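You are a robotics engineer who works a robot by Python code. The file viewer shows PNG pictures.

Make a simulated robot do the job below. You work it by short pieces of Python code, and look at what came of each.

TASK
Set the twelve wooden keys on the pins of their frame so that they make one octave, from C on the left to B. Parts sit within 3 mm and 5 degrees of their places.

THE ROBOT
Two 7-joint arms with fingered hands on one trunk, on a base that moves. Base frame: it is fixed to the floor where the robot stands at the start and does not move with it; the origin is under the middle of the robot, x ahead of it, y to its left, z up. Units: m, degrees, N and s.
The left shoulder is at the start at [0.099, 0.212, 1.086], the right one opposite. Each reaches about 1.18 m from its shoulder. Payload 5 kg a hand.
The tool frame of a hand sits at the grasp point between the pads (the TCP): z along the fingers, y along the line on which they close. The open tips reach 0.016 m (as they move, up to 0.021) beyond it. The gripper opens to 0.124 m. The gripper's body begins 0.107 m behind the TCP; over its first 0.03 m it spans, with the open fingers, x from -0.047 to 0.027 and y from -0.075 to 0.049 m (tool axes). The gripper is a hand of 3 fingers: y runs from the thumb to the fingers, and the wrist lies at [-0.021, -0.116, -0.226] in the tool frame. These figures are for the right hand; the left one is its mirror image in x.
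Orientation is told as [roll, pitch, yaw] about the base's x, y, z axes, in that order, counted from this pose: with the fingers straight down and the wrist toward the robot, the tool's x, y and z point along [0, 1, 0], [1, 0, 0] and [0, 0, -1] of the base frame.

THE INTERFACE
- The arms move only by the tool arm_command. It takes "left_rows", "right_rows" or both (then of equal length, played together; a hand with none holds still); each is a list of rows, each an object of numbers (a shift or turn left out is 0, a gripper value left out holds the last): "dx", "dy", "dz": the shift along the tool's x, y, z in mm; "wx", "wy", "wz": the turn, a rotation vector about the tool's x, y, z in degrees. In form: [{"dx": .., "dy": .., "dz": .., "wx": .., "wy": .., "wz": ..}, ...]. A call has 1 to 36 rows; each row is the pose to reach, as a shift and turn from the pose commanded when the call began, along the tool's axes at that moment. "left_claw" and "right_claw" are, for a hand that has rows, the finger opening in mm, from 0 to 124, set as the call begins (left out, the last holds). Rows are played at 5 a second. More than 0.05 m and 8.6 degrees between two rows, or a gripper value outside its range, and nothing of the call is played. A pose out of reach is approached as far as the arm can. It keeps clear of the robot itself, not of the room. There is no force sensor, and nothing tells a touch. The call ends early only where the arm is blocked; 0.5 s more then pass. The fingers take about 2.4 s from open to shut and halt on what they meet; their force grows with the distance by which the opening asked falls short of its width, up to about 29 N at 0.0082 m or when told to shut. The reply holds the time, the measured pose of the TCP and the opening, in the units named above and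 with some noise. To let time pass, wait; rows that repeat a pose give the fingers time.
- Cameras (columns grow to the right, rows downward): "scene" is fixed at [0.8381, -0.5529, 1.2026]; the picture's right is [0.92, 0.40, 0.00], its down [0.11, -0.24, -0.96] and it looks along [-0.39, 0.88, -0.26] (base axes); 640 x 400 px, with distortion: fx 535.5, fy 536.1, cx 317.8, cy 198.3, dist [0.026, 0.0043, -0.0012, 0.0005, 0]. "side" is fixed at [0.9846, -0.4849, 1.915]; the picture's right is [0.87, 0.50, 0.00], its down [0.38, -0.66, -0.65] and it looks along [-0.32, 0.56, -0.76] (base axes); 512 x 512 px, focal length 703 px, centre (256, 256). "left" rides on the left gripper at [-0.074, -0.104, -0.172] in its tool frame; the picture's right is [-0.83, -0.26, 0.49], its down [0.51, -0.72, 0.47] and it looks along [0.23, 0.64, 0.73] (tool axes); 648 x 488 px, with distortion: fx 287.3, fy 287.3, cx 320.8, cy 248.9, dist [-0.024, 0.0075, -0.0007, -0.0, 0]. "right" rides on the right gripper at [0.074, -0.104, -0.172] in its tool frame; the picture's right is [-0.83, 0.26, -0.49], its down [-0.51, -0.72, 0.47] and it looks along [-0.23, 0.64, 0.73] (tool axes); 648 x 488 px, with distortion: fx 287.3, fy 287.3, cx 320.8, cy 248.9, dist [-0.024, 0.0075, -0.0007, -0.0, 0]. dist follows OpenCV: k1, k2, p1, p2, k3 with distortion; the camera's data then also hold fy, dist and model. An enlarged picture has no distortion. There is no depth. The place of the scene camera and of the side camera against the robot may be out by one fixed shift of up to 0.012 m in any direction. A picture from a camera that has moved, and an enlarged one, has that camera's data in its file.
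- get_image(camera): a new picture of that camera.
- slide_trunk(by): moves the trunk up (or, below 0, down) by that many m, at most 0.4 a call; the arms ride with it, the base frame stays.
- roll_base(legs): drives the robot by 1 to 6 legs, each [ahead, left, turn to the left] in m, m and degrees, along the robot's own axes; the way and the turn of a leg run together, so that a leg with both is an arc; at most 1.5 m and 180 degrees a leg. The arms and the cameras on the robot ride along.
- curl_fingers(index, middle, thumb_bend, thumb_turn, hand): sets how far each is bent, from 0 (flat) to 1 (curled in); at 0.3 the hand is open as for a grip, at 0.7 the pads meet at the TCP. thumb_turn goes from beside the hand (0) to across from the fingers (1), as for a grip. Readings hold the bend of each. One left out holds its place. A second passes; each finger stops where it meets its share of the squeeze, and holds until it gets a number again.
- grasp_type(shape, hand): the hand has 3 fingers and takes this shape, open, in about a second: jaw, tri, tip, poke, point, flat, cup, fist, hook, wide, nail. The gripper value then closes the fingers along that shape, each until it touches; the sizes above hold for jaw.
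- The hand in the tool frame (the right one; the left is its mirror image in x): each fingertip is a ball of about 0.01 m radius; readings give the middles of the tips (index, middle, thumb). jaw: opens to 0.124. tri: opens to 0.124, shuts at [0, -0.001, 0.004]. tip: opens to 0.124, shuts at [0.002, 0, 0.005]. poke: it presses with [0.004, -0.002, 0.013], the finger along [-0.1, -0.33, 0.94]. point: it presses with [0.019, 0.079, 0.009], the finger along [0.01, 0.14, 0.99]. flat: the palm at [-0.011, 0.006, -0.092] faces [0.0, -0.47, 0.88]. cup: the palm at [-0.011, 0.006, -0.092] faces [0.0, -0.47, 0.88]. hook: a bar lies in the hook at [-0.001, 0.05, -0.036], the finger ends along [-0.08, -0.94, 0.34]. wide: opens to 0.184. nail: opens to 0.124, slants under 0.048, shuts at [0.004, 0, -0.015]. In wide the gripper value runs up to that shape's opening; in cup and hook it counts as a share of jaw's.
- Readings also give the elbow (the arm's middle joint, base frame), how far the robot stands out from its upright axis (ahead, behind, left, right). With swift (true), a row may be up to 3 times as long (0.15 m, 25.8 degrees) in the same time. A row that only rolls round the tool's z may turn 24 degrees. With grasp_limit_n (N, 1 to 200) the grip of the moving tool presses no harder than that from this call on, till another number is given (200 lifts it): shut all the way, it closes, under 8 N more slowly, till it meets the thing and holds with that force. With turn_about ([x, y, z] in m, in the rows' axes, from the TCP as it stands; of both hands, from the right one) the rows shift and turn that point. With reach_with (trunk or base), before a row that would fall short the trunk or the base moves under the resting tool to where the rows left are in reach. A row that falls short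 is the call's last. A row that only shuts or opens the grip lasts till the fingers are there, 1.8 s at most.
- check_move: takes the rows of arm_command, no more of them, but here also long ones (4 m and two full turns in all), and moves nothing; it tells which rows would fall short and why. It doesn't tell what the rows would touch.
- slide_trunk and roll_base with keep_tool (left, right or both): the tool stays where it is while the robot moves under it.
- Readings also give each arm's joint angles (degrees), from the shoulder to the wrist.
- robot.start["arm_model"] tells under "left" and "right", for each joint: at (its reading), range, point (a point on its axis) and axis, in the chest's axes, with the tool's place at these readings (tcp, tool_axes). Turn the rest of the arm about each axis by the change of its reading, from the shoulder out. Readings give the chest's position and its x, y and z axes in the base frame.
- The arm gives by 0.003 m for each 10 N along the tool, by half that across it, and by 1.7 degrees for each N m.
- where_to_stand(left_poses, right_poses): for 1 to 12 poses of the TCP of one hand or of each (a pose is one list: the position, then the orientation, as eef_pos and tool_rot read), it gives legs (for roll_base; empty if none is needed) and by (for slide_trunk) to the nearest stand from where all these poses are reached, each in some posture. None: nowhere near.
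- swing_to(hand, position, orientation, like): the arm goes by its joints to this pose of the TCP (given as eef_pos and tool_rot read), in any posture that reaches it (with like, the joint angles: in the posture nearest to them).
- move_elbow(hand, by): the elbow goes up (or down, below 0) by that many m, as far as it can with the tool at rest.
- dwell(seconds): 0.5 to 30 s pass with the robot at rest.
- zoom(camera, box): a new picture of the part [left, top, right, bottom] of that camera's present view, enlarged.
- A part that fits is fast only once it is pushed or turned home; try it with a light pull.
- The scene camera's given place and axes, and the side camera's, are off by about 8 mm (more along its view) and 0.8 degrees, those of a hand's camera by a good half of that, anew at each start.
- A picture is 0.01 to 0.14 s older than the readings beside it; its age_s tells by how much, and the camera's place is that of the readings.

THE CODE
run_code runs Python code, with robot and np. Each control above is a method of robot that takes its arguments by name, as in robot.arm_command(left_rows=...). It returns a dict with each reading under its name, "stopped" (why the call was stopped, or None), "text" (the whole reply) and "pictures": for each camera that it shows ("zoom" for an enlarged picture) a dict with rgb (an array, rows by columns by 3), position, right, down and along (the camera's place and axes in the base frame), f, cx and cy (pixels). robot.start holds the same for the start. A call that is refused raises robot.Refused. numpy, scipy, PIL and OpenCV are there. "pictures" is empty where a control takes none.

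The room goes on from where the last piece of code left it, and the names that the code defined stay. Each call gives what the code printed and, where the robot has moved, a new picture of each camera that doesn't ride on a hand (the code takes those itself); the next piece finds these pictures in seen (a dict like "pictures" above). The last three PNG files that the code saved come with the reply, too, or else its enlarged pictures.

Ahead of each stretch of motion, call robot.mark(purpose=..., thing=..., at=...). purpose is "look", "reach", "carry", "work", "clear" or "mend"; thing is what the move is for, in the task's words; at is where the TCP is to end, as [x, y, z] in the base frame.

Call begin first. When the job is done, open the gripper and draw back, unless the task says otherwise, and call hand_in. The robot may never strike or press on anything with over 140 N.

Request:
begin()

```text
The code runs in /workdir/runs/start0.
time_s: 0.0
left_eef_pos: [0.5498, 0.497, 1.1547]
left_tool_rot: [0.0, 0.0, -0.1]
left_gripper_width: 0.1238
left_shape: jaw
left_bend: [0.3, 0.3, 0.3, 0.97]
left_fingertips: [[-0.0097, 0.0712, 0.0041], [0.0158, 0.0711, 0.0049], [0.0, -0.0717, 0.0024]]
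left_joint angles: [47.5, 90.5, 29.5, 117.3, 92.1, -93.2, 27.5]
left_elbow: [0.1275, 0.6908, 1.1122]
right_eef_pos: [0.6325, -0.0787, 1.1711]
right_tool_rot: [0.0, 0.0, 0.0]
right_gripper_width: 0.1234
right_shape: jaw
right_bend: [0.3, 0.3, 0.3, 0.97]
right_fingertips: [[0.009, 0.072, 0.0043], [-0.0154, 0.0722, 0.0052], [0.0003, -0.0716, 0.0024]]
right_joint angles: [133.2, 36.2, -54.4, 118.5, 75.5, -115.2, 71.5]
right_elbow: [0.4962, -0.4712, 1.1539]
trunk travel left (down, up): [-0.275, 0.288]
robot x, y, heading: [-0.0017, -0.0005, -0.1]
stands out: [0.729, 0.297, 0.768, 0.563]
chest position: [0.0831, 0.0001, 1.0968]
chest axes: [[0.8074, 0.0, -0.59], [0.0, 1.0, 0.0], [0.59, 0.0, 0.8074]]
at 0 s; pictures: scene, side
```

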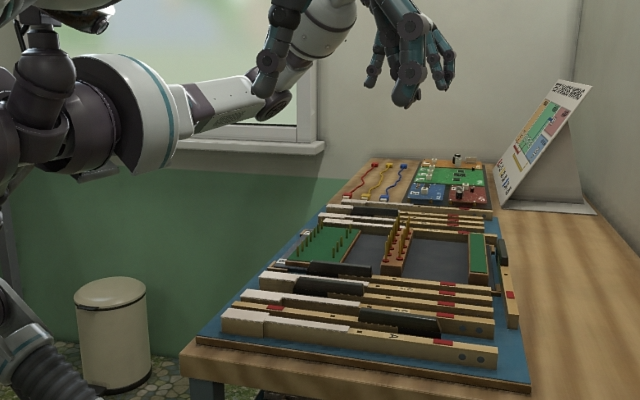

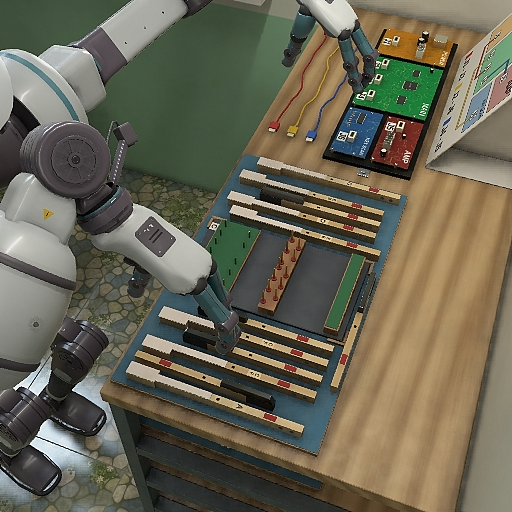

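```python
import numpy as np, cv2
from PIL import Image
print(robot.start.keys())
for k,v in robot.start.items():
    if k not in ('pictures','text'): print(k, v)
for c,p in robot.start['pictures'].items():
    print(c,{k:v for k,v in p.items() if k!='rgb'})
z1=robot.zoom(camera='side',box=[100,130,420,460])
print(z1.keys(), z1['text'])
p=z1['pictures']['zoom']; print({k:v for k,v in p.items() if k!='rgb'}, p['rgb'].shape)
Image.fromarray(p['rgb']).save('z1.png')
a=robot.get_image(camera='left'); b=robot.get_image(camera='right')
Image.fromarray(a['pictures']['left']['rgb']).save('l.png');Image.fromarray(b['pictures']['right']['rgb']).save('r.png')
print({k:v for k,v in b['pictures']['right'].items() if k!='rgb'})
```

```text
dict_keys(['stopped', 'text', 'time_s', 'left_eef_pos', 'left_tool_rot', 'left_gripper_width', 'left_shape', 'left_bend', 'left_fingertips', 'left_joint angles', 'left_elbow', 'right_eef_pos', 'right_tool_rot', 'right_gripper_width', 'right_shape', 'right_bend', 'right_fingertips', 'right_joint angles', 'right_elbow', 'trunk travel left (down, up)', 'robot x, y, heading', 'stands out', 'chest position', 'chest axes', 'pictures', 'arm_model'])
stopped None
time_s 0.0
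left_eef_pos [0.5498, 0.497, 1.1547]
left_tool_rot [0.0, 0.0, -0.1]
left_gripper_width 0.1238
left_shape jaw
left_bend [0.3, 0.3, 0.3, 0.97]
left_fingertips [[-0.0097, 0.0712, 0.0041], [0.0158, 0.0711, 0.0049], [0.0, -0.0717, 0.0024]]
left_joint angles [47.5, 90.5, 29.5, 117.3, 92.1, -93.2, 27.5]
left_elbow [0.1275, 0.6908, 1.1122]
right_eef_pos [0.6325, -0.0787, 1.1711]
right_tool_rot [0.0, 0.0, 0.0]
right_gripper_width 0.1234
right_shape jaw
right_bend [0.3, 0.3, 0.3, 0.97]
right_fingertips [[0.009, 0.072, 0.0043], [-0.0154, 0.0722, 0.0052], [0.0003, -0.0716, 0.0024]]
right_joint angles [133.2, 36.2, -54.4, 118.5, 75.5, -115.2, 71.5]
right_elbow [0.4962, -0.4712, 1.1539]
trunk travel left (down, up) [-0.275, 0.288]
robot x, y, heading [-0.0017, -0.0005, -0.1]
stands out [0.729, 0.297, 0.768, 0.563]
chest position [0.0831, 0.0001, 1.0968]
chest axes [[0.8074, 0.0, -0.59], [0.0, 1.0, 0.0], [0.59, 0.0, 0.8074]]
arm_model {'left': {'at': [47.48, 90.47, 29.5, 117.25, 92.14, -93.21, 27.55], 'range': [[-66.0, 170.0], [-23.0, 147.0], [-147.0, 147.0], [2.0, 144.0], [-164.0, 164.0], [-115.0, 115.0], [-172.0, 172.0]], 'point': [[0.02, 0.1279, 0.0], [0.02, 0.2117, 0.0], [0.0191, 0.3552, 0.0008], [0.0252, 0.69, 0.0376], [0.0574, 0.6566, 0.1759], [0.1184, 0.518, 0.4352], [0.171, 0.518, 0.4192]], 'axis': [[0.0, -1.0, 0.0], [0.6759, 0.0, 0.737], [0.006, -1.0, -0.0055], [0.9743, 0.0071, -0.2253], [-0.2031, 0.4615, -0.8636], [-0.1342, -0.8868, -0.4423], [-0.957, 0.0002, 0.29]], 'slides': [False, False, False, False, False, False, False], 'tcp': [0.3449, 0.4966, 0.3214], 'tool_axes': [[0.0001, 1.0, -0.0004], [0.8075, 0.0001, 0.5898], [0.5898, -0.0004, -0.8075]]}, 'right': {'at': [133.18, 36.21, -54.37, 118.52, 75.46, -115.17, 71.54], 'range': [[-66.0, 170.0], [-23.0, 147.0], [-147.0, 147.0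], [2.0, 144.0], [-164.0, 164.0], [-115.0, 115.0], [-172.0, 172.0]], 'point': [[0.02, -0.128, 0.0], [0.02, -0.2117, 0.0], [0.1044, -0.2965, 0.0792], [0.2997, -0.4708, 0.2912], [0.2717, -0.3569, 0.3778], [0.1746, -0.0992, 0.4974], [0.2272, -0.0992, 0.4814]], 'axis': [[0.0, -1.0, 0.0], [0.6843, 0.0, -0.7292], [0.5884, -0.5908, 0.5521], [-0.8071, -0.47, 0.3572], [-0.3235, 0.8583, 0.3983], [0.2754, -0.3173, 0.9074], [0.9569, 0.0, -0.2904]], 'slides': [False, False, False, False, False, False, False], 'tcp': [0.4011, -0.0778, 0.3835], 'tool_axes': [[0.0002, 1.0, 0.0007], [0.8078, -0.0005, 0.5894], [0.5894, 0.0004, -0.8078]]}}
scene {'position': array([ 0.8381, -0.5529,  1.2026]), 'right': array([0.9156, 0.4022, 0.    ]), 'down': array([ 0.1054, -0.24  , -0.965 ]), 'along': array([-0.3881,  0.8836, -0.2621]), 'f': 535.5, 'cx': 317.8, 'cy': 198.3, 'fy': 536.1, 'dist': array([ 0.026 ,  0.0043, -0.0012,  0.0005,  0.    ]), 'model': 'radial', 'age_s': 0.11}
right {'position': array([ 0.5297, -0.0041,  1.3446]), 'right': array([ 0.2628, -0.8304,  0.4913]), 'down': array([-0.7225, -0.5069, -0.4702]), 'along': array([ 0.6395, -0.2314, -0.7331]), 'f': 287.3, 'cx': 320.8, 'cy': 248.9, 'fy': 287.3, 'dist': array([-0.024 ,  0.0075, -0.0007, -0.    ,  0.    ]), 'model': 'radial', 'age_s': 0.087}
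left {'position': array([0.4473, 0.4225, 1.326 ]), 'right': array([-0.261 , -0.8311, -0.4909]), 'down': array([-0.7225,  0.5055, -0.4717]), 'along': array([ 0.6402,  0.2316, -0.7324]), 'f': 287.3, 'cx': 320.8, 'cy': 248.9, 'fy': 287.3, 'dist': array([-0.024 ,  0.0075, -0.0007, -0.    ,  0.    ]), 'model': 'radial', 'age_s': 0.089}
side {'position': array([ 0.9846, -0.4849,  1.915 ]), 'right': array([0.8663, 0.4995, 0.    ]), 'down': array([ 0.3794, -0.6581, -0.6504]), 'along': array([-0.3249,  0.5634, -0.7596]), 'f': 703.4, 'cx': 256.0, 'cy': 256.0, 'age_s': 0.11}
dict_keys(['stopped', 'text', '1.55 times; it has an f, cx and cy of its own', 'pictures']) 1.55 times; it has an f, cx and cy of its own
{'position': array([ 0.9846, -0.4849,  1.915 ]), 'right': array([0.8663, 0.4995, 0.    ]), 'down': array([ 0.3794, -0.6581, -0.6504]), 'along': array([-0.3249,  0.5634, -0.7596]), 'f': 1091.3, 'cx': 249.8, 'cy': 195.5, 'age_s': 0.11} (512, 512, 3)
{'position': array([ 0.5297, -0.0041,  1.3446]), 'right': array([ 0.2628, -0.8304,  0.4913]), 'down': array([-0.7225, -0.5069, -0.4702]), 'along': array([ 0.6395, -0.2314, -0.7331]), 'f': 287.3, 'cx': 320.8, 'cy': 248.9, 'fy': 287.3, 'dist': array([-0.024 ,  0.0075, -0.0007, -0.    ,  0.    ]), 'model': 'radial', 'age_s': 0.087}
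at 0 s; pictures: z1.png, l.png, r.png
```

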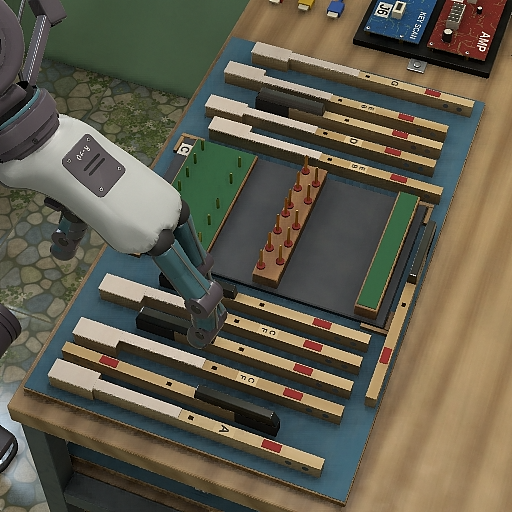

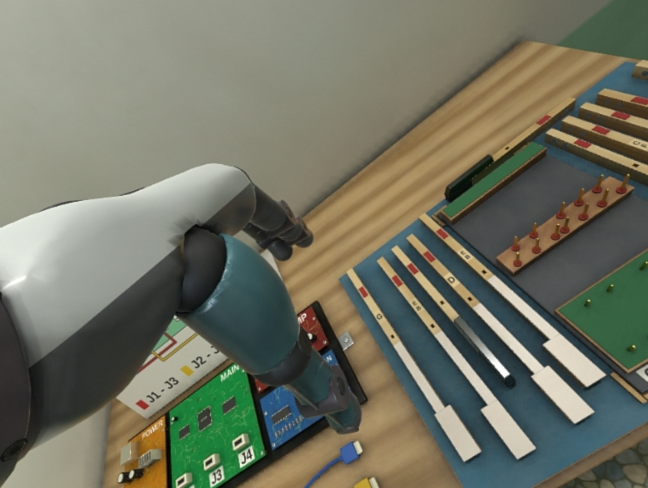

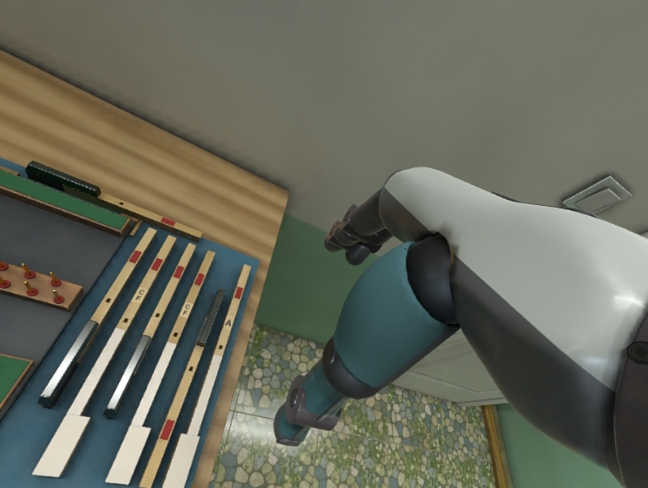

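```python
def zoom(cam,box,name=None):
    p=robot.zoom(camera=cam,box=box)['pictures']['zoom']
    if name: Image.fromarray(p['rgb']).save(name)
    return p
zs1=zoom('side',[215,140,415,290],'z1.png')
zs2=zoom('side',[190,200,380,350],'z2.png')
zs3=zoom('side',[110,280,360,460],'z3.png')
print(zs1['rgb'].shape)
```

```text
(512, 512, 3)
at 0 s; pictures: z1.png, z2.png, z3.png
```

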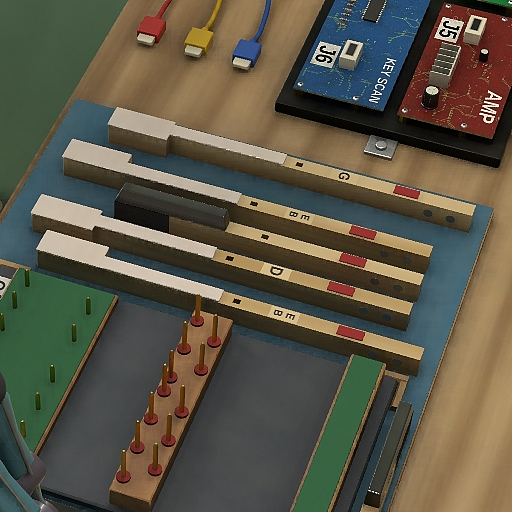

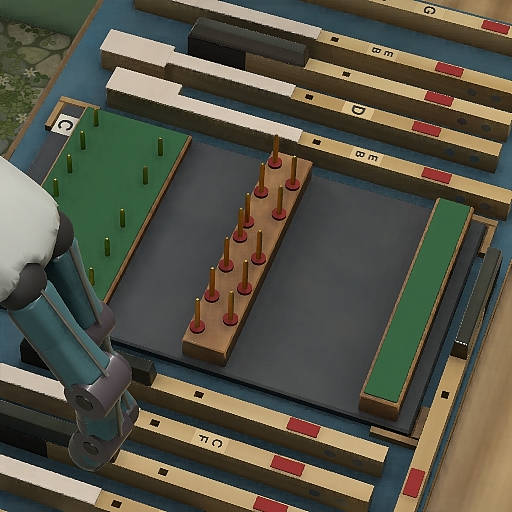

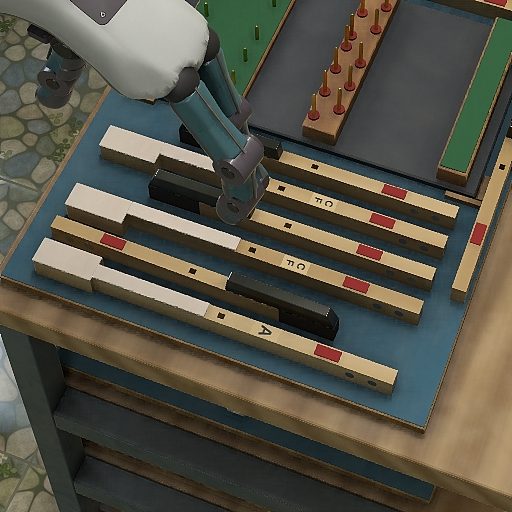

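```python
zc1=zoom('scene',[190,190,540,400],'z1.png')
zl1=zoom('left',[330,150,648,488],'z2.png')
zr1=zoom('right',[0,150,290,488],'z3.png')
print(zc1['rgb'].shape,zl1['rgb'].shape)
```

```text
(397, 640, 3) (488, 648, 3)
at 0 s; pictures: z1.png, z2.png, z3.png
```

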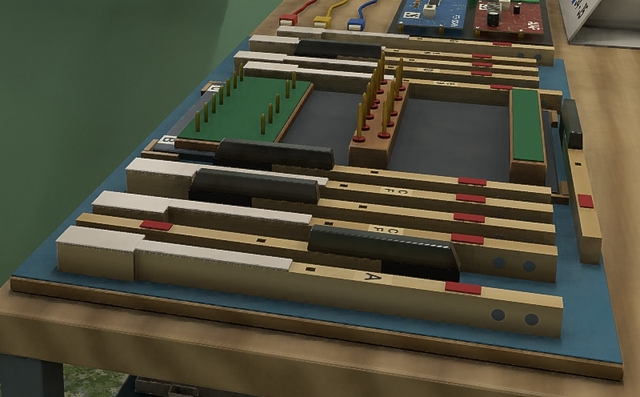

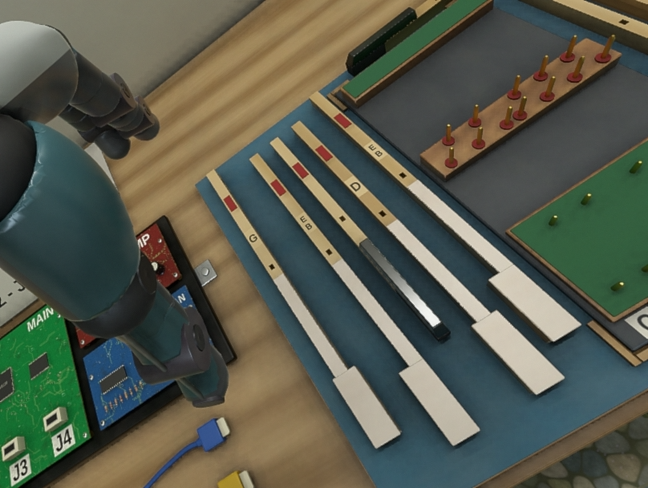

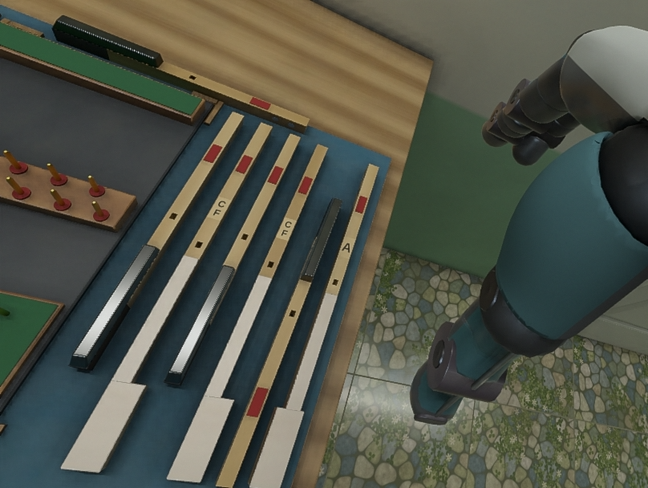

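```python
za=zoom('side',[240,225,326,311],'z1.png')
zb=zoom('side',[195,205,281,291],'z2.png')
zc=zoom('scene',[270,205,430,305],'z3.png')
for z in (za,zb,zc): print(z['f'],z['cx'],z['cy'])
```

```text
4187.4 95.3 184.6
4187.4 363.2 303.6
2127.4 192.3 -26.7
at 0 s; pictures: z1.png, z2.png, z3.png
```

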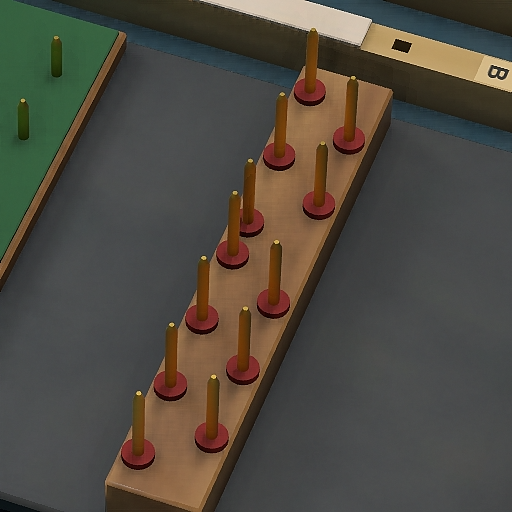

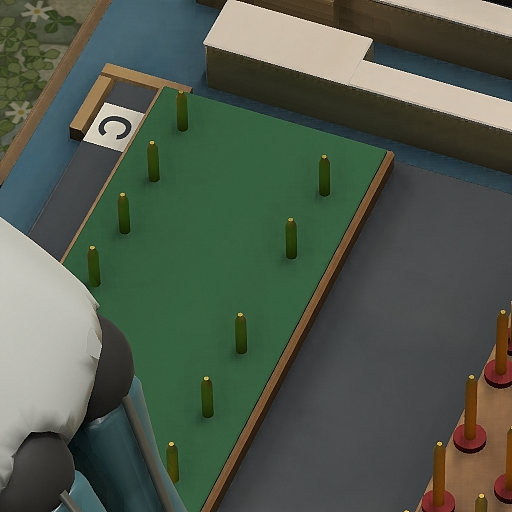

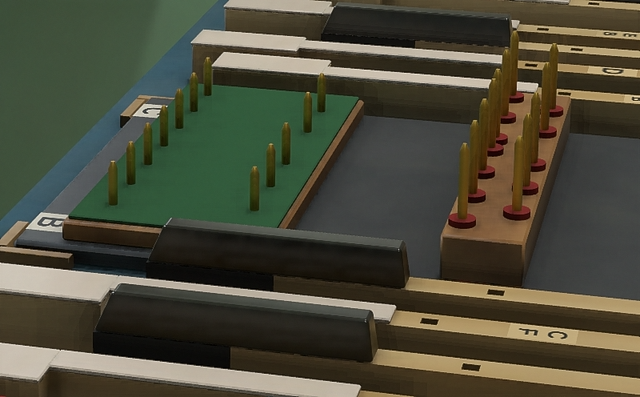

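```python
zd=zoom('left',[490,160,648,290],'z1.png')
ze=zoom('right',[0,210,130,330],'z2.png')
zf=zoom('left',[540,240,648,400],'z3.png')
for z in (zd,ze,zf): print(z['f'],z['cx'],z['cy'],z['position'],z['along'])
```

```text
1057.5 -594.9 332.2 [0.4473 0.4225 1.326 ] [ 0.6402  0.2316 -0.7324]
1144.9 1345.5 156.8 [ 0.5297 -0.0041  1.3446] [ 0.6395 -0.2314 -0.7331]
857.8 -360.3 26.4 [0.4473 0.4225 1.326 ] [ 0.6402  0.2316 -0.7324]
at 0 s; pictures: z1.png, z2.png, z3.png
```

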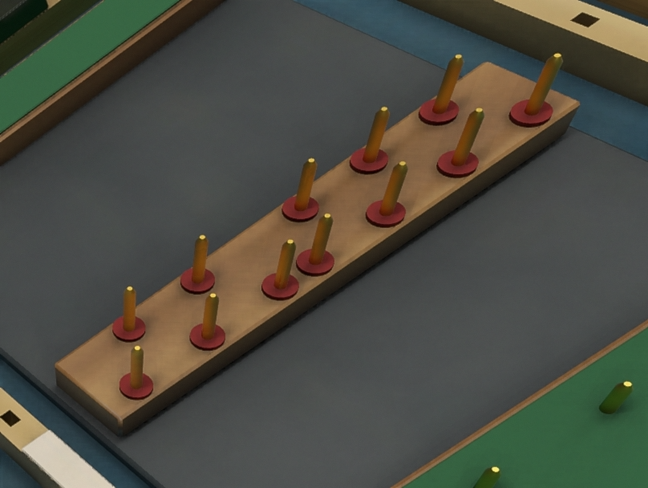

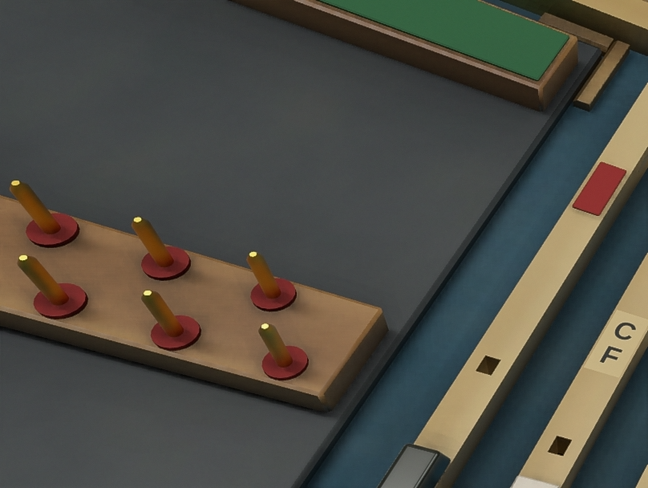

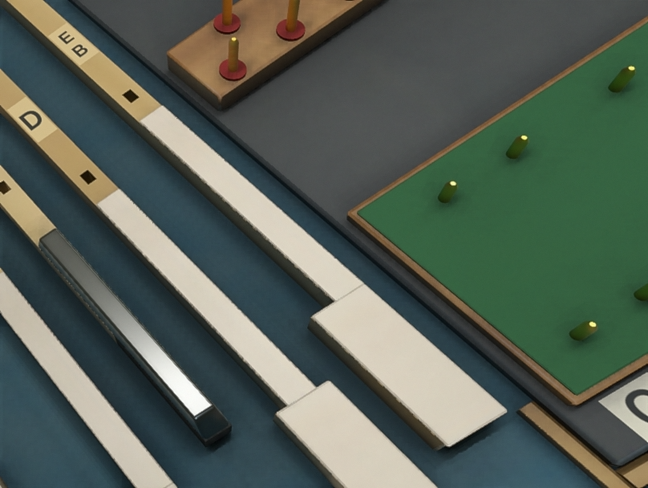

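```python
from scipy.spatial.transform import Rotation as Rot
from scipy.optimize import least_squares
def camR(p):
    R=np.stack([p['right'],p['down'],p['along']],1)
    u,s,vt=np.linalg.svd(R); return u@vt
def proj(p,X):
    X=np.atleast_2d(X); c=(X-p['position'])@camR(p)
    x=c[:,0]/c[:,2]; y=c[:,1]/c[:,2]
    if 'dist' in p:
        k1,k2,p1,p2,k3=p['dist']; r2=x*x+y*y; k=1+k1*r2+k2*r2**2+k3*r2**3
        x,y=x*k+2*p1*x*y+p2*(r2+2*x*x), y*k+p1*(r2+2*y*y)+2*p2*x*y
    return np.stack([p['f']*x+p['cx'],p.get('fy',p['f'])*y+p['cy']],1)
def ray(p,uv):
    u,v=uv
    if 'dist' in p:
        K=np.array([[p['f'],0,p['cx']],[0,p.get('fy',p['f']),p['cy']],[0,0,1]])
        x,y=cv2.undistortPoints(np.array([[[u,v]]],float),K,np.array(p['dist'])).ravel()
    else: x,y=(u-p['cx'])/p['f'],(v-p['cy'])/p['f']
    d=camR(p)@np.array([x,y,1]); return np.array(p['position']),d/np.linalg.norm(d)
def onz(p,uv,z):
    o,d=ray(p,uv); return o+d*(z-o[2])/d[2]
def tri(obs):
    A=np.zeros((3,3));b=np.zeros(3);rs=[ray(p,uv) for p,uv in obs]
    for o,d in rs:
        M=np.eye(3)-np.outer(d,d);A+=M;b+=M@o
    X=np.linalg.solve(A,b)
    return X,[float(np.linalg.norm(np.cross(X-o,d))) for o,d in rs]
def bright(p,uv,r=5):
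    im=p['rgb'].astype(float); u,v=int(round(uv[0])),int(round(uv[1]))
    w=im[max(v-r,0):v+r+1,max(u-r,0):u+r+1]; g=(w[...,0]+w[...,1])/2
    m=g-(g.max()*0.65+np.median(g)*0.35); m[m<0]=0
    ys,xs=np.mgrid[max(v-r,0):v+r+1,max(u-r,0):u+r+1]
    return np.array([(m*xs).sum()/m.sum(),(m*ys).sum()/m.sum()])
names=['C','C#','D','D#','E','F','F#','G','G#','A','A#','B']
ta={'C':(313,30),'C#':(353,78),'D':(282,94),'D#':(322,145),'E':(250,161),'F':(235,193),'F#':(276,242),'G':(203,258),'G#':(245,309),'A':(171,325),'A#':(213,377),'B':(139,393)}
td={'C':(137,348),'C#':(129,288),'D':(213,295),'D#':(202,237),'E':(290,241),'F':(328,215),'F#':(311,160),'G':(402,163),'G#':(384,109),'A':(479,110),'A#':(458,57),'B':(557,56)}
te={'F#':(15,184),'G':(23,258),'G#':(137,219),'A':(147,292),'A#':(253,254),'B':(264,326)}
np.set_printoptions(precision=4,suppress=True,linewidth=160)
for n in names:
    obs=[(za,bright(za,ta[n],3)),(zd,bright(zd,td[n],4))]
    if n in te: obs.append((ze,bright(ze,te[n],4)))
    X,e=tri(obs); print(n,X,np.round(e,4))
```

```text
C [0.6013 0.3101 0.9611] [0.0025 0.0025]
C# [0.621  0.2987 0.9601] [0.0026 0.0026]
D [0.6057 0.2823 0.9599] [0.0021 0.0021]
D# [0.6254 0.2712 0.9591] [0.0023 0.0023]
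E [0.6099 0.2547 0.9592] [0.0018 0.0018]
F [0.612  0.2416 0.9589] [0.0017 0.0017]
F# [0.6308 0.2254 0.9507] [0.0102 0.0029 0.0123]
G [0.6151 0.2092 0.951 ] [0.0101 0.0032 0.0122]
G# [0.6349 0.1987 0.9508] [0.0099 0.0031 0.012 ]
A [0.6192 0.1826 0.9511] [0.0097 0.0033 0.012 ]
A# [0.6391 0.1722 0.9509] [0.0096 0.0031 0.0118]
B [0.6234 0.1561 0.9511] [0.0094 0.0034 0.0118]
at 0 s; pictures: none, as the robot has not moved
```

```python
import time
def blobs(p,kind):
    im=p['rgb'].astype(float); R,G,B=im[...,0],im[...,1],im[...,2]
    if kind=='red': m=(R>1.9*G)&(R>1.7*B)&(R>70)
    n,lab,st,cen=cv2.connectedComponentsWithStats(m.astype(np.uint8))
    return [(cen[i].round(1),int(st[i,4])) for i in range(1,n) if st[i,4]>30]
for z in (zs1,zs3,zl1,zr1): print(blobs(z,'red'));print()
```

```text
[(array([154.5,  23.2]), 550), (array([466.7,  75. ]), 6661), (array([406.4, 191.7]), 199), (array([362.4, 232.1]), 212), (array([352.6, 259.7]), 219), (array([340.6, 288.4]), 231), (array([196.9, 319.7]), 104), (array([350.4, 332.7]), 246), (array([183.9, 346.1]), 122), (array([213.6, 340.5]), 114), (array([167. , 380.4]), 266), (array([200.6, 368.6]), 112), (array([181. , 409.8]), 136), (array([150.4, 416.8]), 129), (array([137.1, 444.8]), 126), (array([167.9, 439.4]), 124), (array([154.4, 468.3]), 124), (array([123.1, 475.8]), 115)]

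[(array([386.1,   6. ]), 75), (array([497.7,   1.9]), 88), (array([361.9,  11.8]), 69), (array([375.4,  27.7]), 83), (array([352.3,  35. ]), 45), (array([345.9,  45.5]), 71), (array([359.9,  61.5]), 86), (array([335.1,  67.6]), 79), (array([324.6,  89.4]), 92), (array([349.4,  85.1]), 77), (array([338.5, 108.4]), 80), (array([313.2, 114.5]), 68), (array([394. , 191.5]), 210), (array([381.9, 220.6]), 232), (array([478. , 233.6]), 235), (array([112.8, 241.4]), 230), (array([369.2, 252. ]), 237), (array([355.5, 284.4]), 259), (array([327.5, 352.9]), 282)]

[(array([567. ,  56.7]), 97), (array([602.5,  57.3]), 107), (array([540.3,  75.6]), 94), (array([574.2,  76.7]), 99), (array([513.8,  94.1]), 91), (array([546.7,  96.1]), 97), (array([519.6, 114.6]), 96), (array([342.2, 120.4]), 108), (array([474.3, 121.8]), 83), (array([506. , 124.5]), 96), (array([448.1, 141. ]), 79), (array([478. , 143.8]), 92), (array([323.4, 152.9]), 112), (array([450.6, 163.3]), 76), (array([300. , 169.9]), 104), (array([278. , 187.2]), 103), (array([229.8, 203.2]), 86), (array([160.1, 254.7]), 788), (array([ 83.8, 337.3]), 135)]

[(array([259.6, 103. ]), 115), (array([212.4, 153.2]), 158), (array([243.7, 164. ]), 149), (array([ 17.9, 167.3]), 138), (array([275.1, 174.9]), 133), (array([ 58.4, 179.3]), 124), (array([305., 185.]), 128), (array([ 21. , 192.8]), 143), (array([ 96.5, 190.7]), 115), (array([360.8, 204.2]), 108), (array([ 61.9, 204. ]), 135), (array([100.8, 215.1]), 116), (array([257. , 401.9]), 306)]
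at 0 s; pictures: none, as the robot has not moved
```

```python
base={c:robot.get_image(camera=c)['pictures'][c] for c in ('scene','side','left','right')}
SZ={'scene':(640,400),'side':(512,512),'left':(648,488),'right':(648,488)}
def norm_xy(p,uv):
    o,d=ray(p,uv); c=d@camR(p); return c[:2]/c[2]
def tiles(cam,region=None,mag=5):
    """cover the region with enlarged pictures"""
    W,H=SZ[cam]; w,h=W/mag,H/mag
    x0,y0,x1,y1=region or (0,0,W,H)
    nx=max(1,int(np.ceil((x1-x0-w)/(w*0.7)))+1); ny=max(1,int(np.ceil((y1-y0-h)/(h*0.7)))+1)
    out=[]
    for yy in np.linspace(y0,max(y0,y1-h),ny):
        for xx in np.linspace(x0,max(x0,x1-w),nx):
            xx=min(xx,W-w); yy=min(yy,H-h)
            out.append(robot.zoom(camera=cam,box=[float(xx),float(yy),float(xx+w),float(yy+h)])['pictures']['zoom'])
    return out
t=time.time()
T0={'side':tiles('side',(120,150,410,440)),'scene':tiles('scene',(210,195,530,375)),'left':tiles('left',(340,140,648,470)),'right':tiles('right',(0,170,270,488))}
print({k:len(v) for k,v in T0.items()},time.time()-t)
print([ (round(z['f']),round(z['cx']),round(z['cy'])) for z in T0['left']])
print([z['position'] for z in T0['left']][:4], base['left']['position'])
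```

```text
{'side': 16, 'scene': 12, 'left': 15, 'right': 15} 24.7764835357666
[(1423, -95, 543), (1403, -531, 541), (1390, -966, 539), (1426, -96, 254), (1404, -532, 253), (1390, -965, 252), (1420, -95, -36), (1400, -530, -34), (1388, -964, -34), (1406, -92, -321), (1396, -529, -320), (1389, -966, -319), (1389, -88, -600), (1383, -523, -600), (1392, -970, -607)]
[array([0.4473, 0.4225, 1.326 ]), array([0.4473, 0.4225, 1.326 ]), array([0.4473, 0.4225, 1.326 ]), array([0.4473, 0.4225, 1.326 ])] [0.4473 0.4225 1.326 ]
at 0 s; pictures: 076_zoom.png, 077_zoom.png, 078_zoom.png
```

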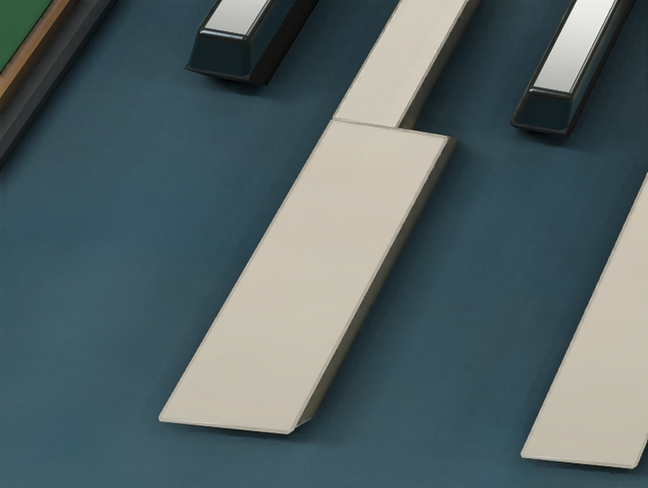

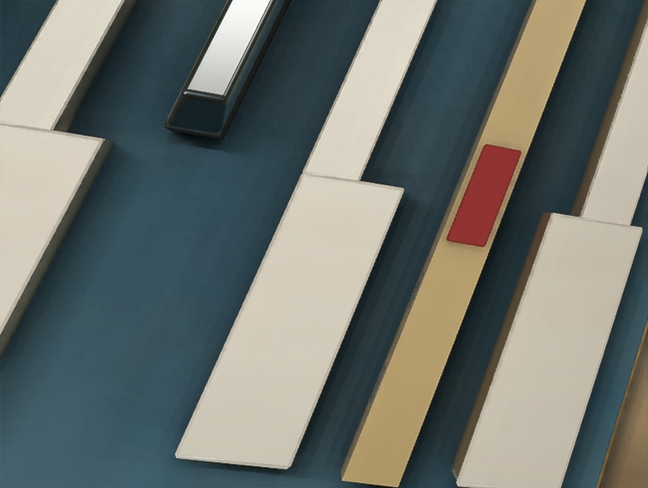

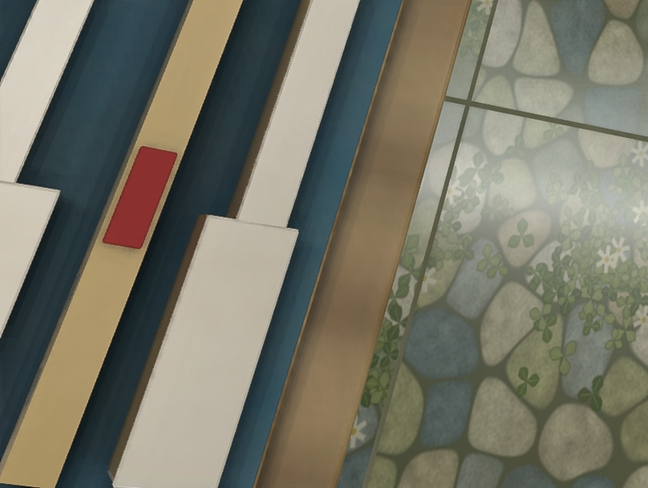

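```python
def n2px(p,n): return np.array([p['f']*n[0]+p['cx'],p['f']*n[1]+p['cy']])
def px2n(p,uv): return np.array([(uv[0]-p['cx'])/p['f'],(uv[1]-p['cy'])/p['f']])
def best_tile(ts,n):
    best=None
    for p in ts:
        u=n2px(p,n); H,W=p['rgb'].shape[:2]; m=min(u[0],u[1],W-u[0],H-u[1])
        if best is None or m>best[0]: best=(m,p,u)
    return best
def det_hole(p,uv,r):
    im=p['rgb'].astype(np.float32); H,W=im.shape[:2]; u,v=int(round(uv[0])),int(round(uv[1]))
    x0,x1,y0,y1=max(u-r,0),min(u+r+1,W),max(v-r,0),min(v+r+1,H)
    w=im[y0:y1,x0:x1]; g=w[...,0]
    hi=np.percentile(g,85)
    m=(g<hi*0.62).astype(np.uint8)
    n,lab,st,cen=cv2.connectedComponentsWithStats(m,connectivity=4)
    c=[(np.hypot(cen[i][0]+x0-uv[0],cen[i][1]+y0-uv[1]),i) for i in range(1,n) if st[i,4]>12 and st[i,0]>0 and st[i,1]>0 and st[i,0]+st[i,2]<m.shape[1] and st[i,1]+st[i,3]<m.shape[0]]
    if not c: return None
    i=min(c)[1]; mm=cv2.dilate((lab==i).astype(np.uint8),np.ones((3,3)))>0
    wt=np.clip((hi*0.8-g)/(hi*0.36),0,1)*mm
    ys,xs=np.mgrid[y0:y1,x0:x1]
    return np.array([(wt*xs).sum()/wt.sum(),(wt*ys).sum()/wt.sum()])
def det_felt(p,uv,r):
    im=p['rgb'].astype(np.float32); H,W=im.shape[:2]; u,v=int(round(uv[0])),int(round(uv[1]))
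    x0,x1,y0,y1=max(u-r,0),min(u+r+1,W),max(v-r,0),min(v+r+1,H)
    w=im[y0:y1,x0:x1]; R,G,B=w[...,0],w[...,1],w[...,2]
    m=((R>1.8*G)&(R>1.6*B)&(R>50)).astype(np.uint8)
    n,lab,st,cen=cv2.connectedComponentsWithStats(m)
    c=[(np.hypot(cen[i][0]+x0-uv[0],cen[i][1]+y0-uv[1]),i) for i in range(1,n) if st[i,4]>60 and st[i,0]>0 and st[i,1]>0 and st[i,0]+st[i,2]<m.shape[1] and st[i,1]+st[i,3]<m.shape[0]]
    if not c: return None
    i=min(c)[1]; return cen[i]+[x0,y0]
def det_tip(p,uv,r):
    im=p['rgb'].astype(np.float32); H,W=im.shape[:2]; u,v=int(round(uv[0])),int(round(uv[1]))
    x0,x1,y0,y1=max(u-r,0),min(u+r+1,W),max(v-r,0),min(v+r+1,H)
    w=im[y0:y1,x0:x1]; g=(w[...,0]+w[...,1])/2-0.3*w[...,2]
    gs=cv2.GaussianBlur(g,(0,0),1.0); j,i=np.unravel_index(gs.argmax(),gs.shape)
    th=0.5*(gs.max()+np.percentile(g,75))
    n,lab=cv2.connectedComponents((g>th).astype(np.uint8))
    if lab[j,i]==0: return None
    mm=lab==lab[j,i]; wt=np.clip((g-th)/(0.4*(gs.max()-th)+1e-6),0,1)*mm
    ys,xs=np.mgrid[y0:y1,x0:x1]
    return np.array([(wt*xs).sum()/wt.sum(),(wt*ys).sum()/wt.sum()])
def sheet(items,name,s=96,cols=12,r=24):
    rows=(len(items)+cols-1)//cols; out=np.zeros((rows*(s+12),cols*s,3),np.uint8)
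    for k,(lab,p,uv) in enumerate(items):
        sc=s/(2*r); M=np.array([[sc,0,s/2-sc*uv[0]],[0,sc,s/2-sc*uv[1]]])
        c=cv2.warpAffine(p['rgb'],M,(s,s),flags=cv2.INTER_LINEAR); cv2.circle(c,(s//2,s//2),1,(0,255,255),-1)
        y,x=(k//cols)*(s+12),(k%cols)*s; out[y+12:y+12+s,x:x+s]=c
        cv2.putText(out,lab,(x+1,y+10),0,0.35,(255,255,255),1)
    Image.fromarray(out).save(name)
G={c:{} for c in T0}
def add(c,p,d,pre):
    for k,uv in d.items(): G[c][pre+str(k)]=px2n(p,uv)
add('side',za,ta,'b');add('left',zd,td,'b');add('right',ze,te,'b')
add('side',zb,{'C':(182,91),'D':(152,142),'E':(122,194),'F':(92,247),'C#':(324,156),'D#':(290,219),'F#':(240,313),'G#':(207,378),'A#':(172,443)},'f')
add('left',zf,{'C#':(453,184),'D#':(524,138),'F#':(631,68),'C':(592,324)},'f')
add('scene',zc,{'B':(112,161),'A':(130,142),'G':(147,123),'F':(163,106),'E':(178,89),'D':(193,73),'C':(207,58),'A#':(254,167),'G#':(270,144),'F#':(286,122),'D#':(307,93),'C#':(321,74)},'f')
add('scene',zc,{'B':(464,143),'A':(474,121),'G':(484,99),'A#':(519,135),'C#':(554,44),'C':(514,31),'D#':(546,63)},'b')
add('side',zs1,{0:(299,164),1:(253,203),2:(264,237),3:(229,258),4:(236,301)},'h')
add('left',zl1,{0:(271,267),1:(329,251),2:(343,218),3:(382,213),4:(403,175)},'h')
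add('left',zd,{5:(585,19)},'h')
add('side',zs3,{5:(314,167),6:(281,188),7:(287,226),8:(252,250),9:(192,271),10:(221,315),11:(502,167)},'h')
add('right',zr1,{5:(173,216),6:(199,244),7:(244,237),8:(270,264),9:(292,313),10:(335,282),11:(192,77)},'h')
add('scene',zc1,{5:(372,173),6:(344,186),7:(362,207),8:(332,220),9:(261,241),10:(310,269)},'h')
add('side',zs1,{0:(406,192),1:(362,232),2:(353,260),3:(341,288),4:(350,333)},'r')
add('left',zl1,{0:(230,203),1:(278,187),2:(300,170),3:(323,153),4:(342,120)},'r')
add('side',zs3,{5:(394,191),6:(382,221),7:(369,252),8:(355,284),9:(113,241),10:(327,353),11:(478,234)},'r')
add('right',zr1,{5:(212,153),6:(244,164),7:(275,175),8:(305,185),9:(257,402),10:(361,204),11:(260,103)},'r')
add('scene',zc1,{5:(472,182),6:(470,198),7:(469,217),8:(467,238),9:(155,225),10:(463,288),11:(586,201)},'r')
add('left',base['left'],{},'r')
for k,uv in {5:(600,129),6:(612,113),7:(626,99),11:(543,120)}.items(): pass
OBS0=[];items=[]
for c in G:
    for k,n in G[c].items():
        m,p,uv=best_tile(T0[c],n)
        d={'h':lambda:det_hole(p,uv,28),'r':lambda:det_felt(p,uv,80),'b':lambda:det_tip(p,uv,6),'f':lambda:det_tip(p,uv,6)}[k[0]]()
        if d is None: print('miss',c,k,m); continue
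        OBS0.append((c,k,px2n(p,d),p['f'])); items.append((c[:2]+' '+k,p,d))
sheet(items,'z1.png')
```

```text
miss scene fC# 142.0531023784902
Traceback (most recent call last):
  File "code9", line 76, in <module>
    d={'h':lambda:det_hole(p,uv,28),'r':lambda:det_felt(p,uv,80),'b':lambda:det_tip(p,uv,6),'f':lambda:det_tip(p,uv,6)}[k[0]]()
  File "code9", line 76, in <lambda>
    d={'h':lambda:det_hole(p,uv,28),'r':lambda:det_felt(p,uv,80),'b':lambda:det_tip(p,uv,6),'f':lambda:det_tip(p,uv,6)}[k[0]]()
                                                                            ~~~~~~~^^^^^^^^
  File "code9", line 41, in det_tip
    ys,xs=np.mgrid[y0:y1,x0:x1]
          ~~~~~~~~^^^^^^^^^^^^^
ValueError: negative dimensions are not allowed
at 0 s; pictures: none, as the robot has not moved
```

```python
OBS0=[];items=[]
def detect(k,p,uv,rt=6):
    return {'h':lambda:det_hole(p,uv,28),'r':lambda:det_felt(p,uv,80),'b':lambda:det_tip(p,uv,rt),'f':lambda:det_tip(p,uv,rt)}[k[0]]()
for c in G:
    for k,n in G[c].items():
        m,p,uv=best_tile(T0[c],n)
        if m<8: print('out',c,k);continue
        d=detect(k,p,uv)
        if d is None: print('miss',c,k,m); continue
        OBS0.append((c,k,px2n(p,d),p['f'])); items.append((c[:2]+' '+k,p,d))
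sheet(items,'z1.png')
```

```text
miss scene fC# 142.0531023784902
out right bF#
out right bG
at 0 s; pictures: z1.png
```

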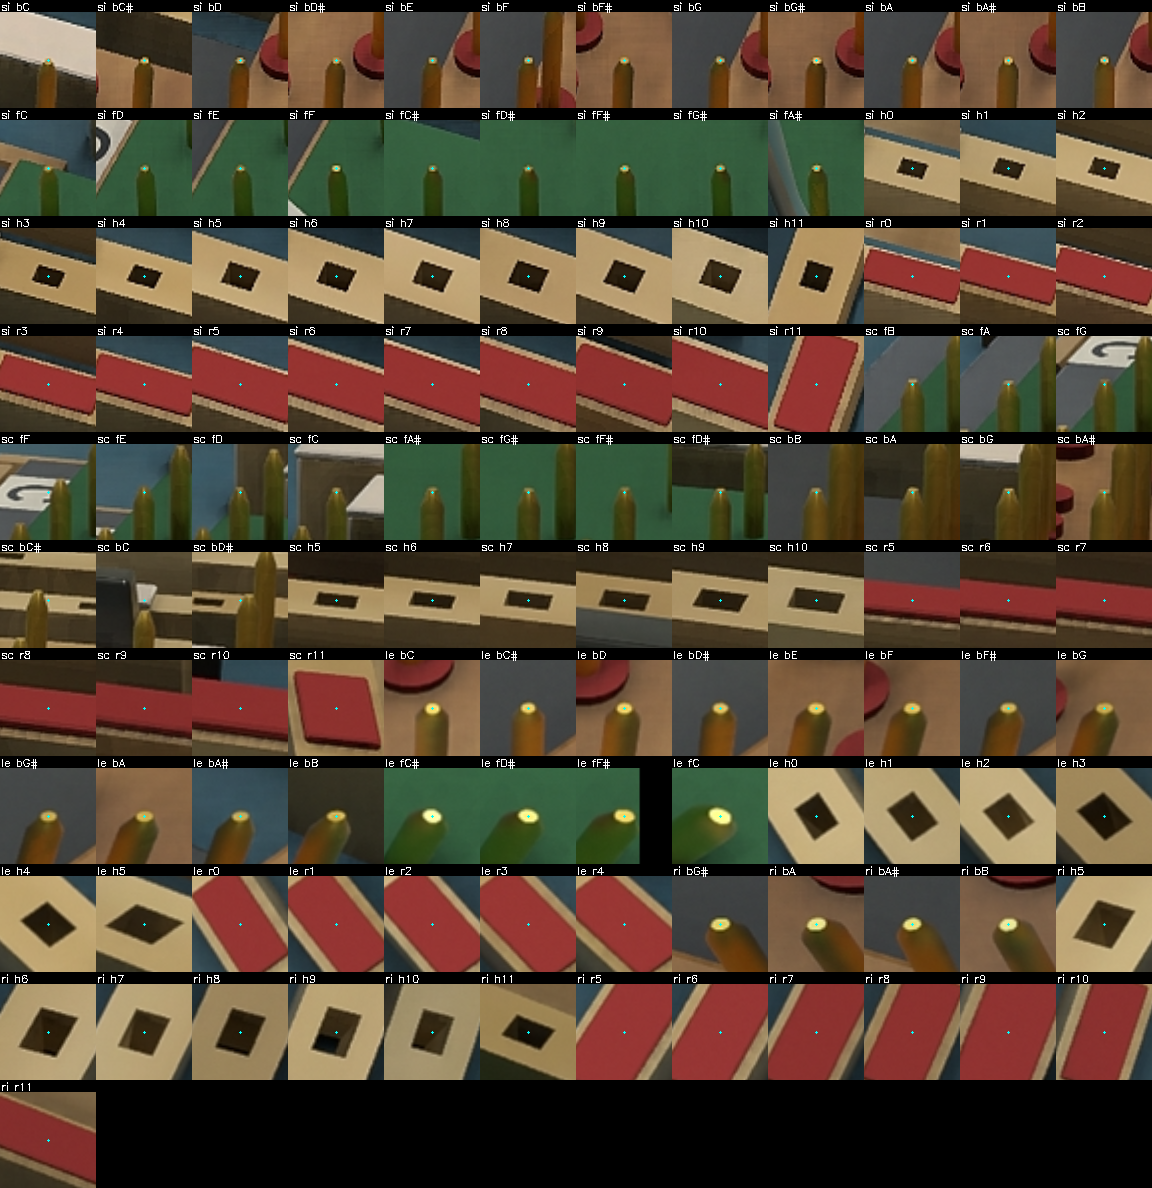

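```python
bad={('scene',k) for k in ('bC#','bC','bD#')}
OB=[o for o in OBS0 if (o[0],o[1]) not in bad]
from collections import Counter
cnt=Counter(o[1] for o in OB)
pts=sorted(cnt); cams=['scene','side','left','right']
C0={c:(np.array(base[c]['position']),camR(base[c])) for c in cams}
def init_pt(k):
    obs=[(dict(position=C0[c][0],right=C0[c][1][:,0],down=C0[c][1][:,1],along=C0[c][1][:,2],f=1,cx=0,cy=0),n) for c,kk,n,f in OB if kk==k]
    return tri(obs)[0] if len(obs)>1 else onz(obs[0][0],obs[0][1],0.94)
X0=np.array([init_pt(k) for k in pts])
def unpack(x):
    cp={c:(C0[c][0]+x[6*i:6*i+3],Rot.from_rotvec(x[6*i+3:6*i+6]).as_matrix()@C0[c][1]) for i,c in enumerate(cams)}
    return cp,x[24:27],dict(zip('bfhr',x[27:31])),dict(zip(pts,x[31:].reshape(-1,3)))
def res(x):
    cp,sh,zz,P=unpack(x); r=[]
    for c,k,n,f in OB:
        q=(P[k]-cp[c][0])@cp[c][1]; s=1.5 if (c=='scene' and k[0] in 'bfr') else 0.5
        r+=list((q[:2]/q[2]-n)*f/s)
    for i,c in enumerate(cams):
        fx=c in('scene','side')
        r+=list((x[6*i:6*i+3]-(sh if fx else 0))/(0.006 if fx else 0.003)); r+=list(x[6*i+3:6*i+6]/np.radians(0.5 if fx else 0.3))
    r+=list(sh/0.006)
    for k in pts: r.append((P[k][2]-zz[k[0]])/0.0002)
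    return np.array(r)
x0=np.r_[np.zeros(27),[0.955,0.94,0.925,0.926],X0.ravel()]
s=least_squares(res,x0,x_scale=0.001,loss='soft_l1',f_scale=2)
cp,sh,zz,P=unpack(s.x); print(s.cost,zz,sh)
for i,c in enumerate(cams): print(c,s.x[6*i:6*i+3]*1000,np.degrees(s.x[6*i+3:6*i+6]))
r=res(s.x)[:2*len(OB)].reshape(-1,2); print(np.sqrt((r**2).mean()))
for o,e in zip(OB,r):
    if np.abs(e).max()>2.5: print(o[:2],e)
for n in names: print(n,P.get('b'+n),P.get('f'+n))
for i in range(12):
    d=P['r%d'%i]-P['h%d'%i]; print(i,P['h%d'%i],P['r%d'%i],np.hypot(d[0],d[1]).round(4),np.degrees(np.arctan2(d[1],d[0])).round(2))
```

```text
20.432536168932554 {'b': np.float64(0.9440343563218669), 'f': np.float64(0.9228881402237006), 'h': np.float64(0.9069316323180227), 'r': np.float64(0.9076084787267986)} [-0.0016 -0.0006 -0.0058]
scene [ -6.2496   2.448  -11.4615] [0.8723 0.3562 0.1844]
side [ 1.115  -4.4597 -5.7888] [-0.4308 -0.1964  0.136 ]
left [-3.145  -1.088   0.8044] [-0.0223 -0.072   0.0835]
right [3.7683 1.258  0.5016] [ 0.4354 -0.361  -0.4142]
0.3609925727380604
('scene', 'fF') [ 3.7337 -2.4856]
C [0.6042 0.3021 0.9441] [0.4728 0.2766 0.9229]
C# [0.6243 0.2905 0.944 ] [0.5269 0.2754 0.9229]
D [0.6086 0.2736 0.944 ] [0.4764 0.2531 0.9229]
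D# [0.6287 0.2624 0.9441] [0.5313 0.2473 0.9229]
E [0.6131 0.2452 0.944 ] [0.48   0.2297 0.9229]
F [0.6151 0.2318 0.944 ] [0.4836 0.2063 0.9228]
F# [0.6351 0.2212 0.944 ] [0.5377 0.2061 0.9229]
G [0.6193 0.205  0.944 ] [0.4873 0.183  0.9229]
G# [0.6393 0.1944 0.944 ] [0.5419 0.1793 0.9229]
A [0.6235 0.1782 0.944 ] [0.4906 0.1603 0.9229]
A# [0.6435 0.1676 0.944 ] [0.546  0.1525 0.9229]
B [0.6276 0.1515 0.9441] [0.4946 0.1363 0.9229]
0 [0.5932 0.4964 0.9069] [0.6806 0.51   0.9076] 0.0884 8.84
1 [0.5818 0.4387 0.9069] [0.6693 0.4522 0.9076] 0.0885 8.79
2 [0.6056 0.4109 0.9069] [0.6751 0.4217 0.9076] 0.0703 8.83
3 [0.5926 0.3768 0.9069] [0.68   0.3904 0.9076] 0.0884 8.81
4 [0.6176 0.3404 0.9069] [0.705  0.3539 0.9076] 0.0885 8.78
5 [0.6524 0.1103 0.907 ] [0.7219 0.1211 0.9076] 0.0703 8.89
6 [0.6391 0.0777 0.907 ] [0.7265 0.0913 0.9076] 0.0884 8.88
7 [0.6619 0.0491 0.9069] [0.7314 0.06   0.9076] 0.0703 8.87
8 [0.6489 0.0151 0.9069] [0.7363 0.0287 0.9076] 0.0885 8.86
9 [ 0.6178 -0.0253  0.907 ] [ 0.5479 -0.0349  0.9077] 0.0706 -172.12
10 [ 0.6586 -0.0475  0.9069] [ 0.746  -0.034   0.9076] 0.0885 8.82
11 [0.7883 0.1888 0.9069] [0.7995 0.1194 0.9076] 0.0703 -80.81
at 0 s; pictures: none, as the robot has not moved
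```

```python
CAL={c:(C0[c][1].T@(cp[c][0]-C0[c][0]),C0[c][1].T@cp[c][1]) for c in cams}
def cor(p,c):
    R=camR(p); dt,dR=CAL[c]; q=dict(p); q['position']=np.array(p['position'])+R@dt; R2=R@dR
    q['right'],q['down'],q['along']=R2[:,0],R2[:,1],R2[:,2]; return q
def Rz(a): return Rot.from_euler('z',a,degrees=True).as_matrix()
def ortho(ts,O,ex,ey,xr,yr,res=0.00025):
    xs=np.arange(xr[0],xr[1],res); ys=np.arange(yr[1],yr[0],-res)
    XX,YY=np.meshgrid(xs,ys); W=O+XX[...,None]*ex+YY[...,None]*ey
    out=np.zeros(XX.shape+(3,),np.uint8); bm=np.full(XX.shape,0.0)
    for p in ts:
        uv=proj(p,W.reshape(-1,3)).reshape(XX.shape+(2,)).astype(np.float32); H,Wd=p['rgb'].shape[:2]
        m=np.minimum(np.minimum(uv[...,0],Wd-1-uv[...,0]),np.minimum(uv[...,1],H-1-uv[...,1]))
        im=cv2.remap(p['rgb'],uv[...,0],uv[...,1],cv2.INTER_LINEAR); s=m>bm; out[s]=im[s]; bm[s]=m[s]
    return out,xs,ys
def grid(im,xs,ys,step=0.01,col=(0,255,255)):
    im=im.copy(); res=xs[1]-xs[0]
    for x in np.arange(np.ceil(xs[0]/step),xs[-1]/step)*step:
        u=int(round((x-xs[0])/res)); im[:8,u]=col; im[8::6,u]=col
        if round(x/step)%2==0: cv2.putText(im,'%d'%round(x*1000),(u+2,16),0,0.38,(255,255,0),1)
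    for y in np.arange(np.ceil(ys[-1]/step),ys[0]/step)*step:
        v=min(int(round((ys[0]-y)/res)),im.shape[0]-1); im[v,:8]=col; im[v,8::6]=col
        cv2.putText(im,'%d'%round(y*1000),(10,v+4),0,0.38,(255,255,0),1)
    return im
TC={c:[cor(p,c) for p in T0[c]] for c in cams}
YAW=8.84; ex,ey,ez=Rz(YAW).T
im,xs,ys=ortho(TC['left'],P['h3'],ex,ey,(-0.17,0.17),(-0.06,0.14)); Image.fromarray(grid(im,xs,ys)).save('z1.png')
im,xs,ys=ortho(TC['right'],P['h8'],ex,ey,(-0.17,0.17),(-0.08,0.12)); Image.fromarray(grid(im,xs,ys)).save('z2.png')
im,xs,ys=ortho(TC['scene'],P['h10']-0.006*ey,ex,ez,(-0.17,0.17),(-0.04,0.03)); Image.fromarray(grid(im,xs,ys)).save('z3.png')
```

```text
at 0 s; pictures: z1.png, z2.png, z3.png
```

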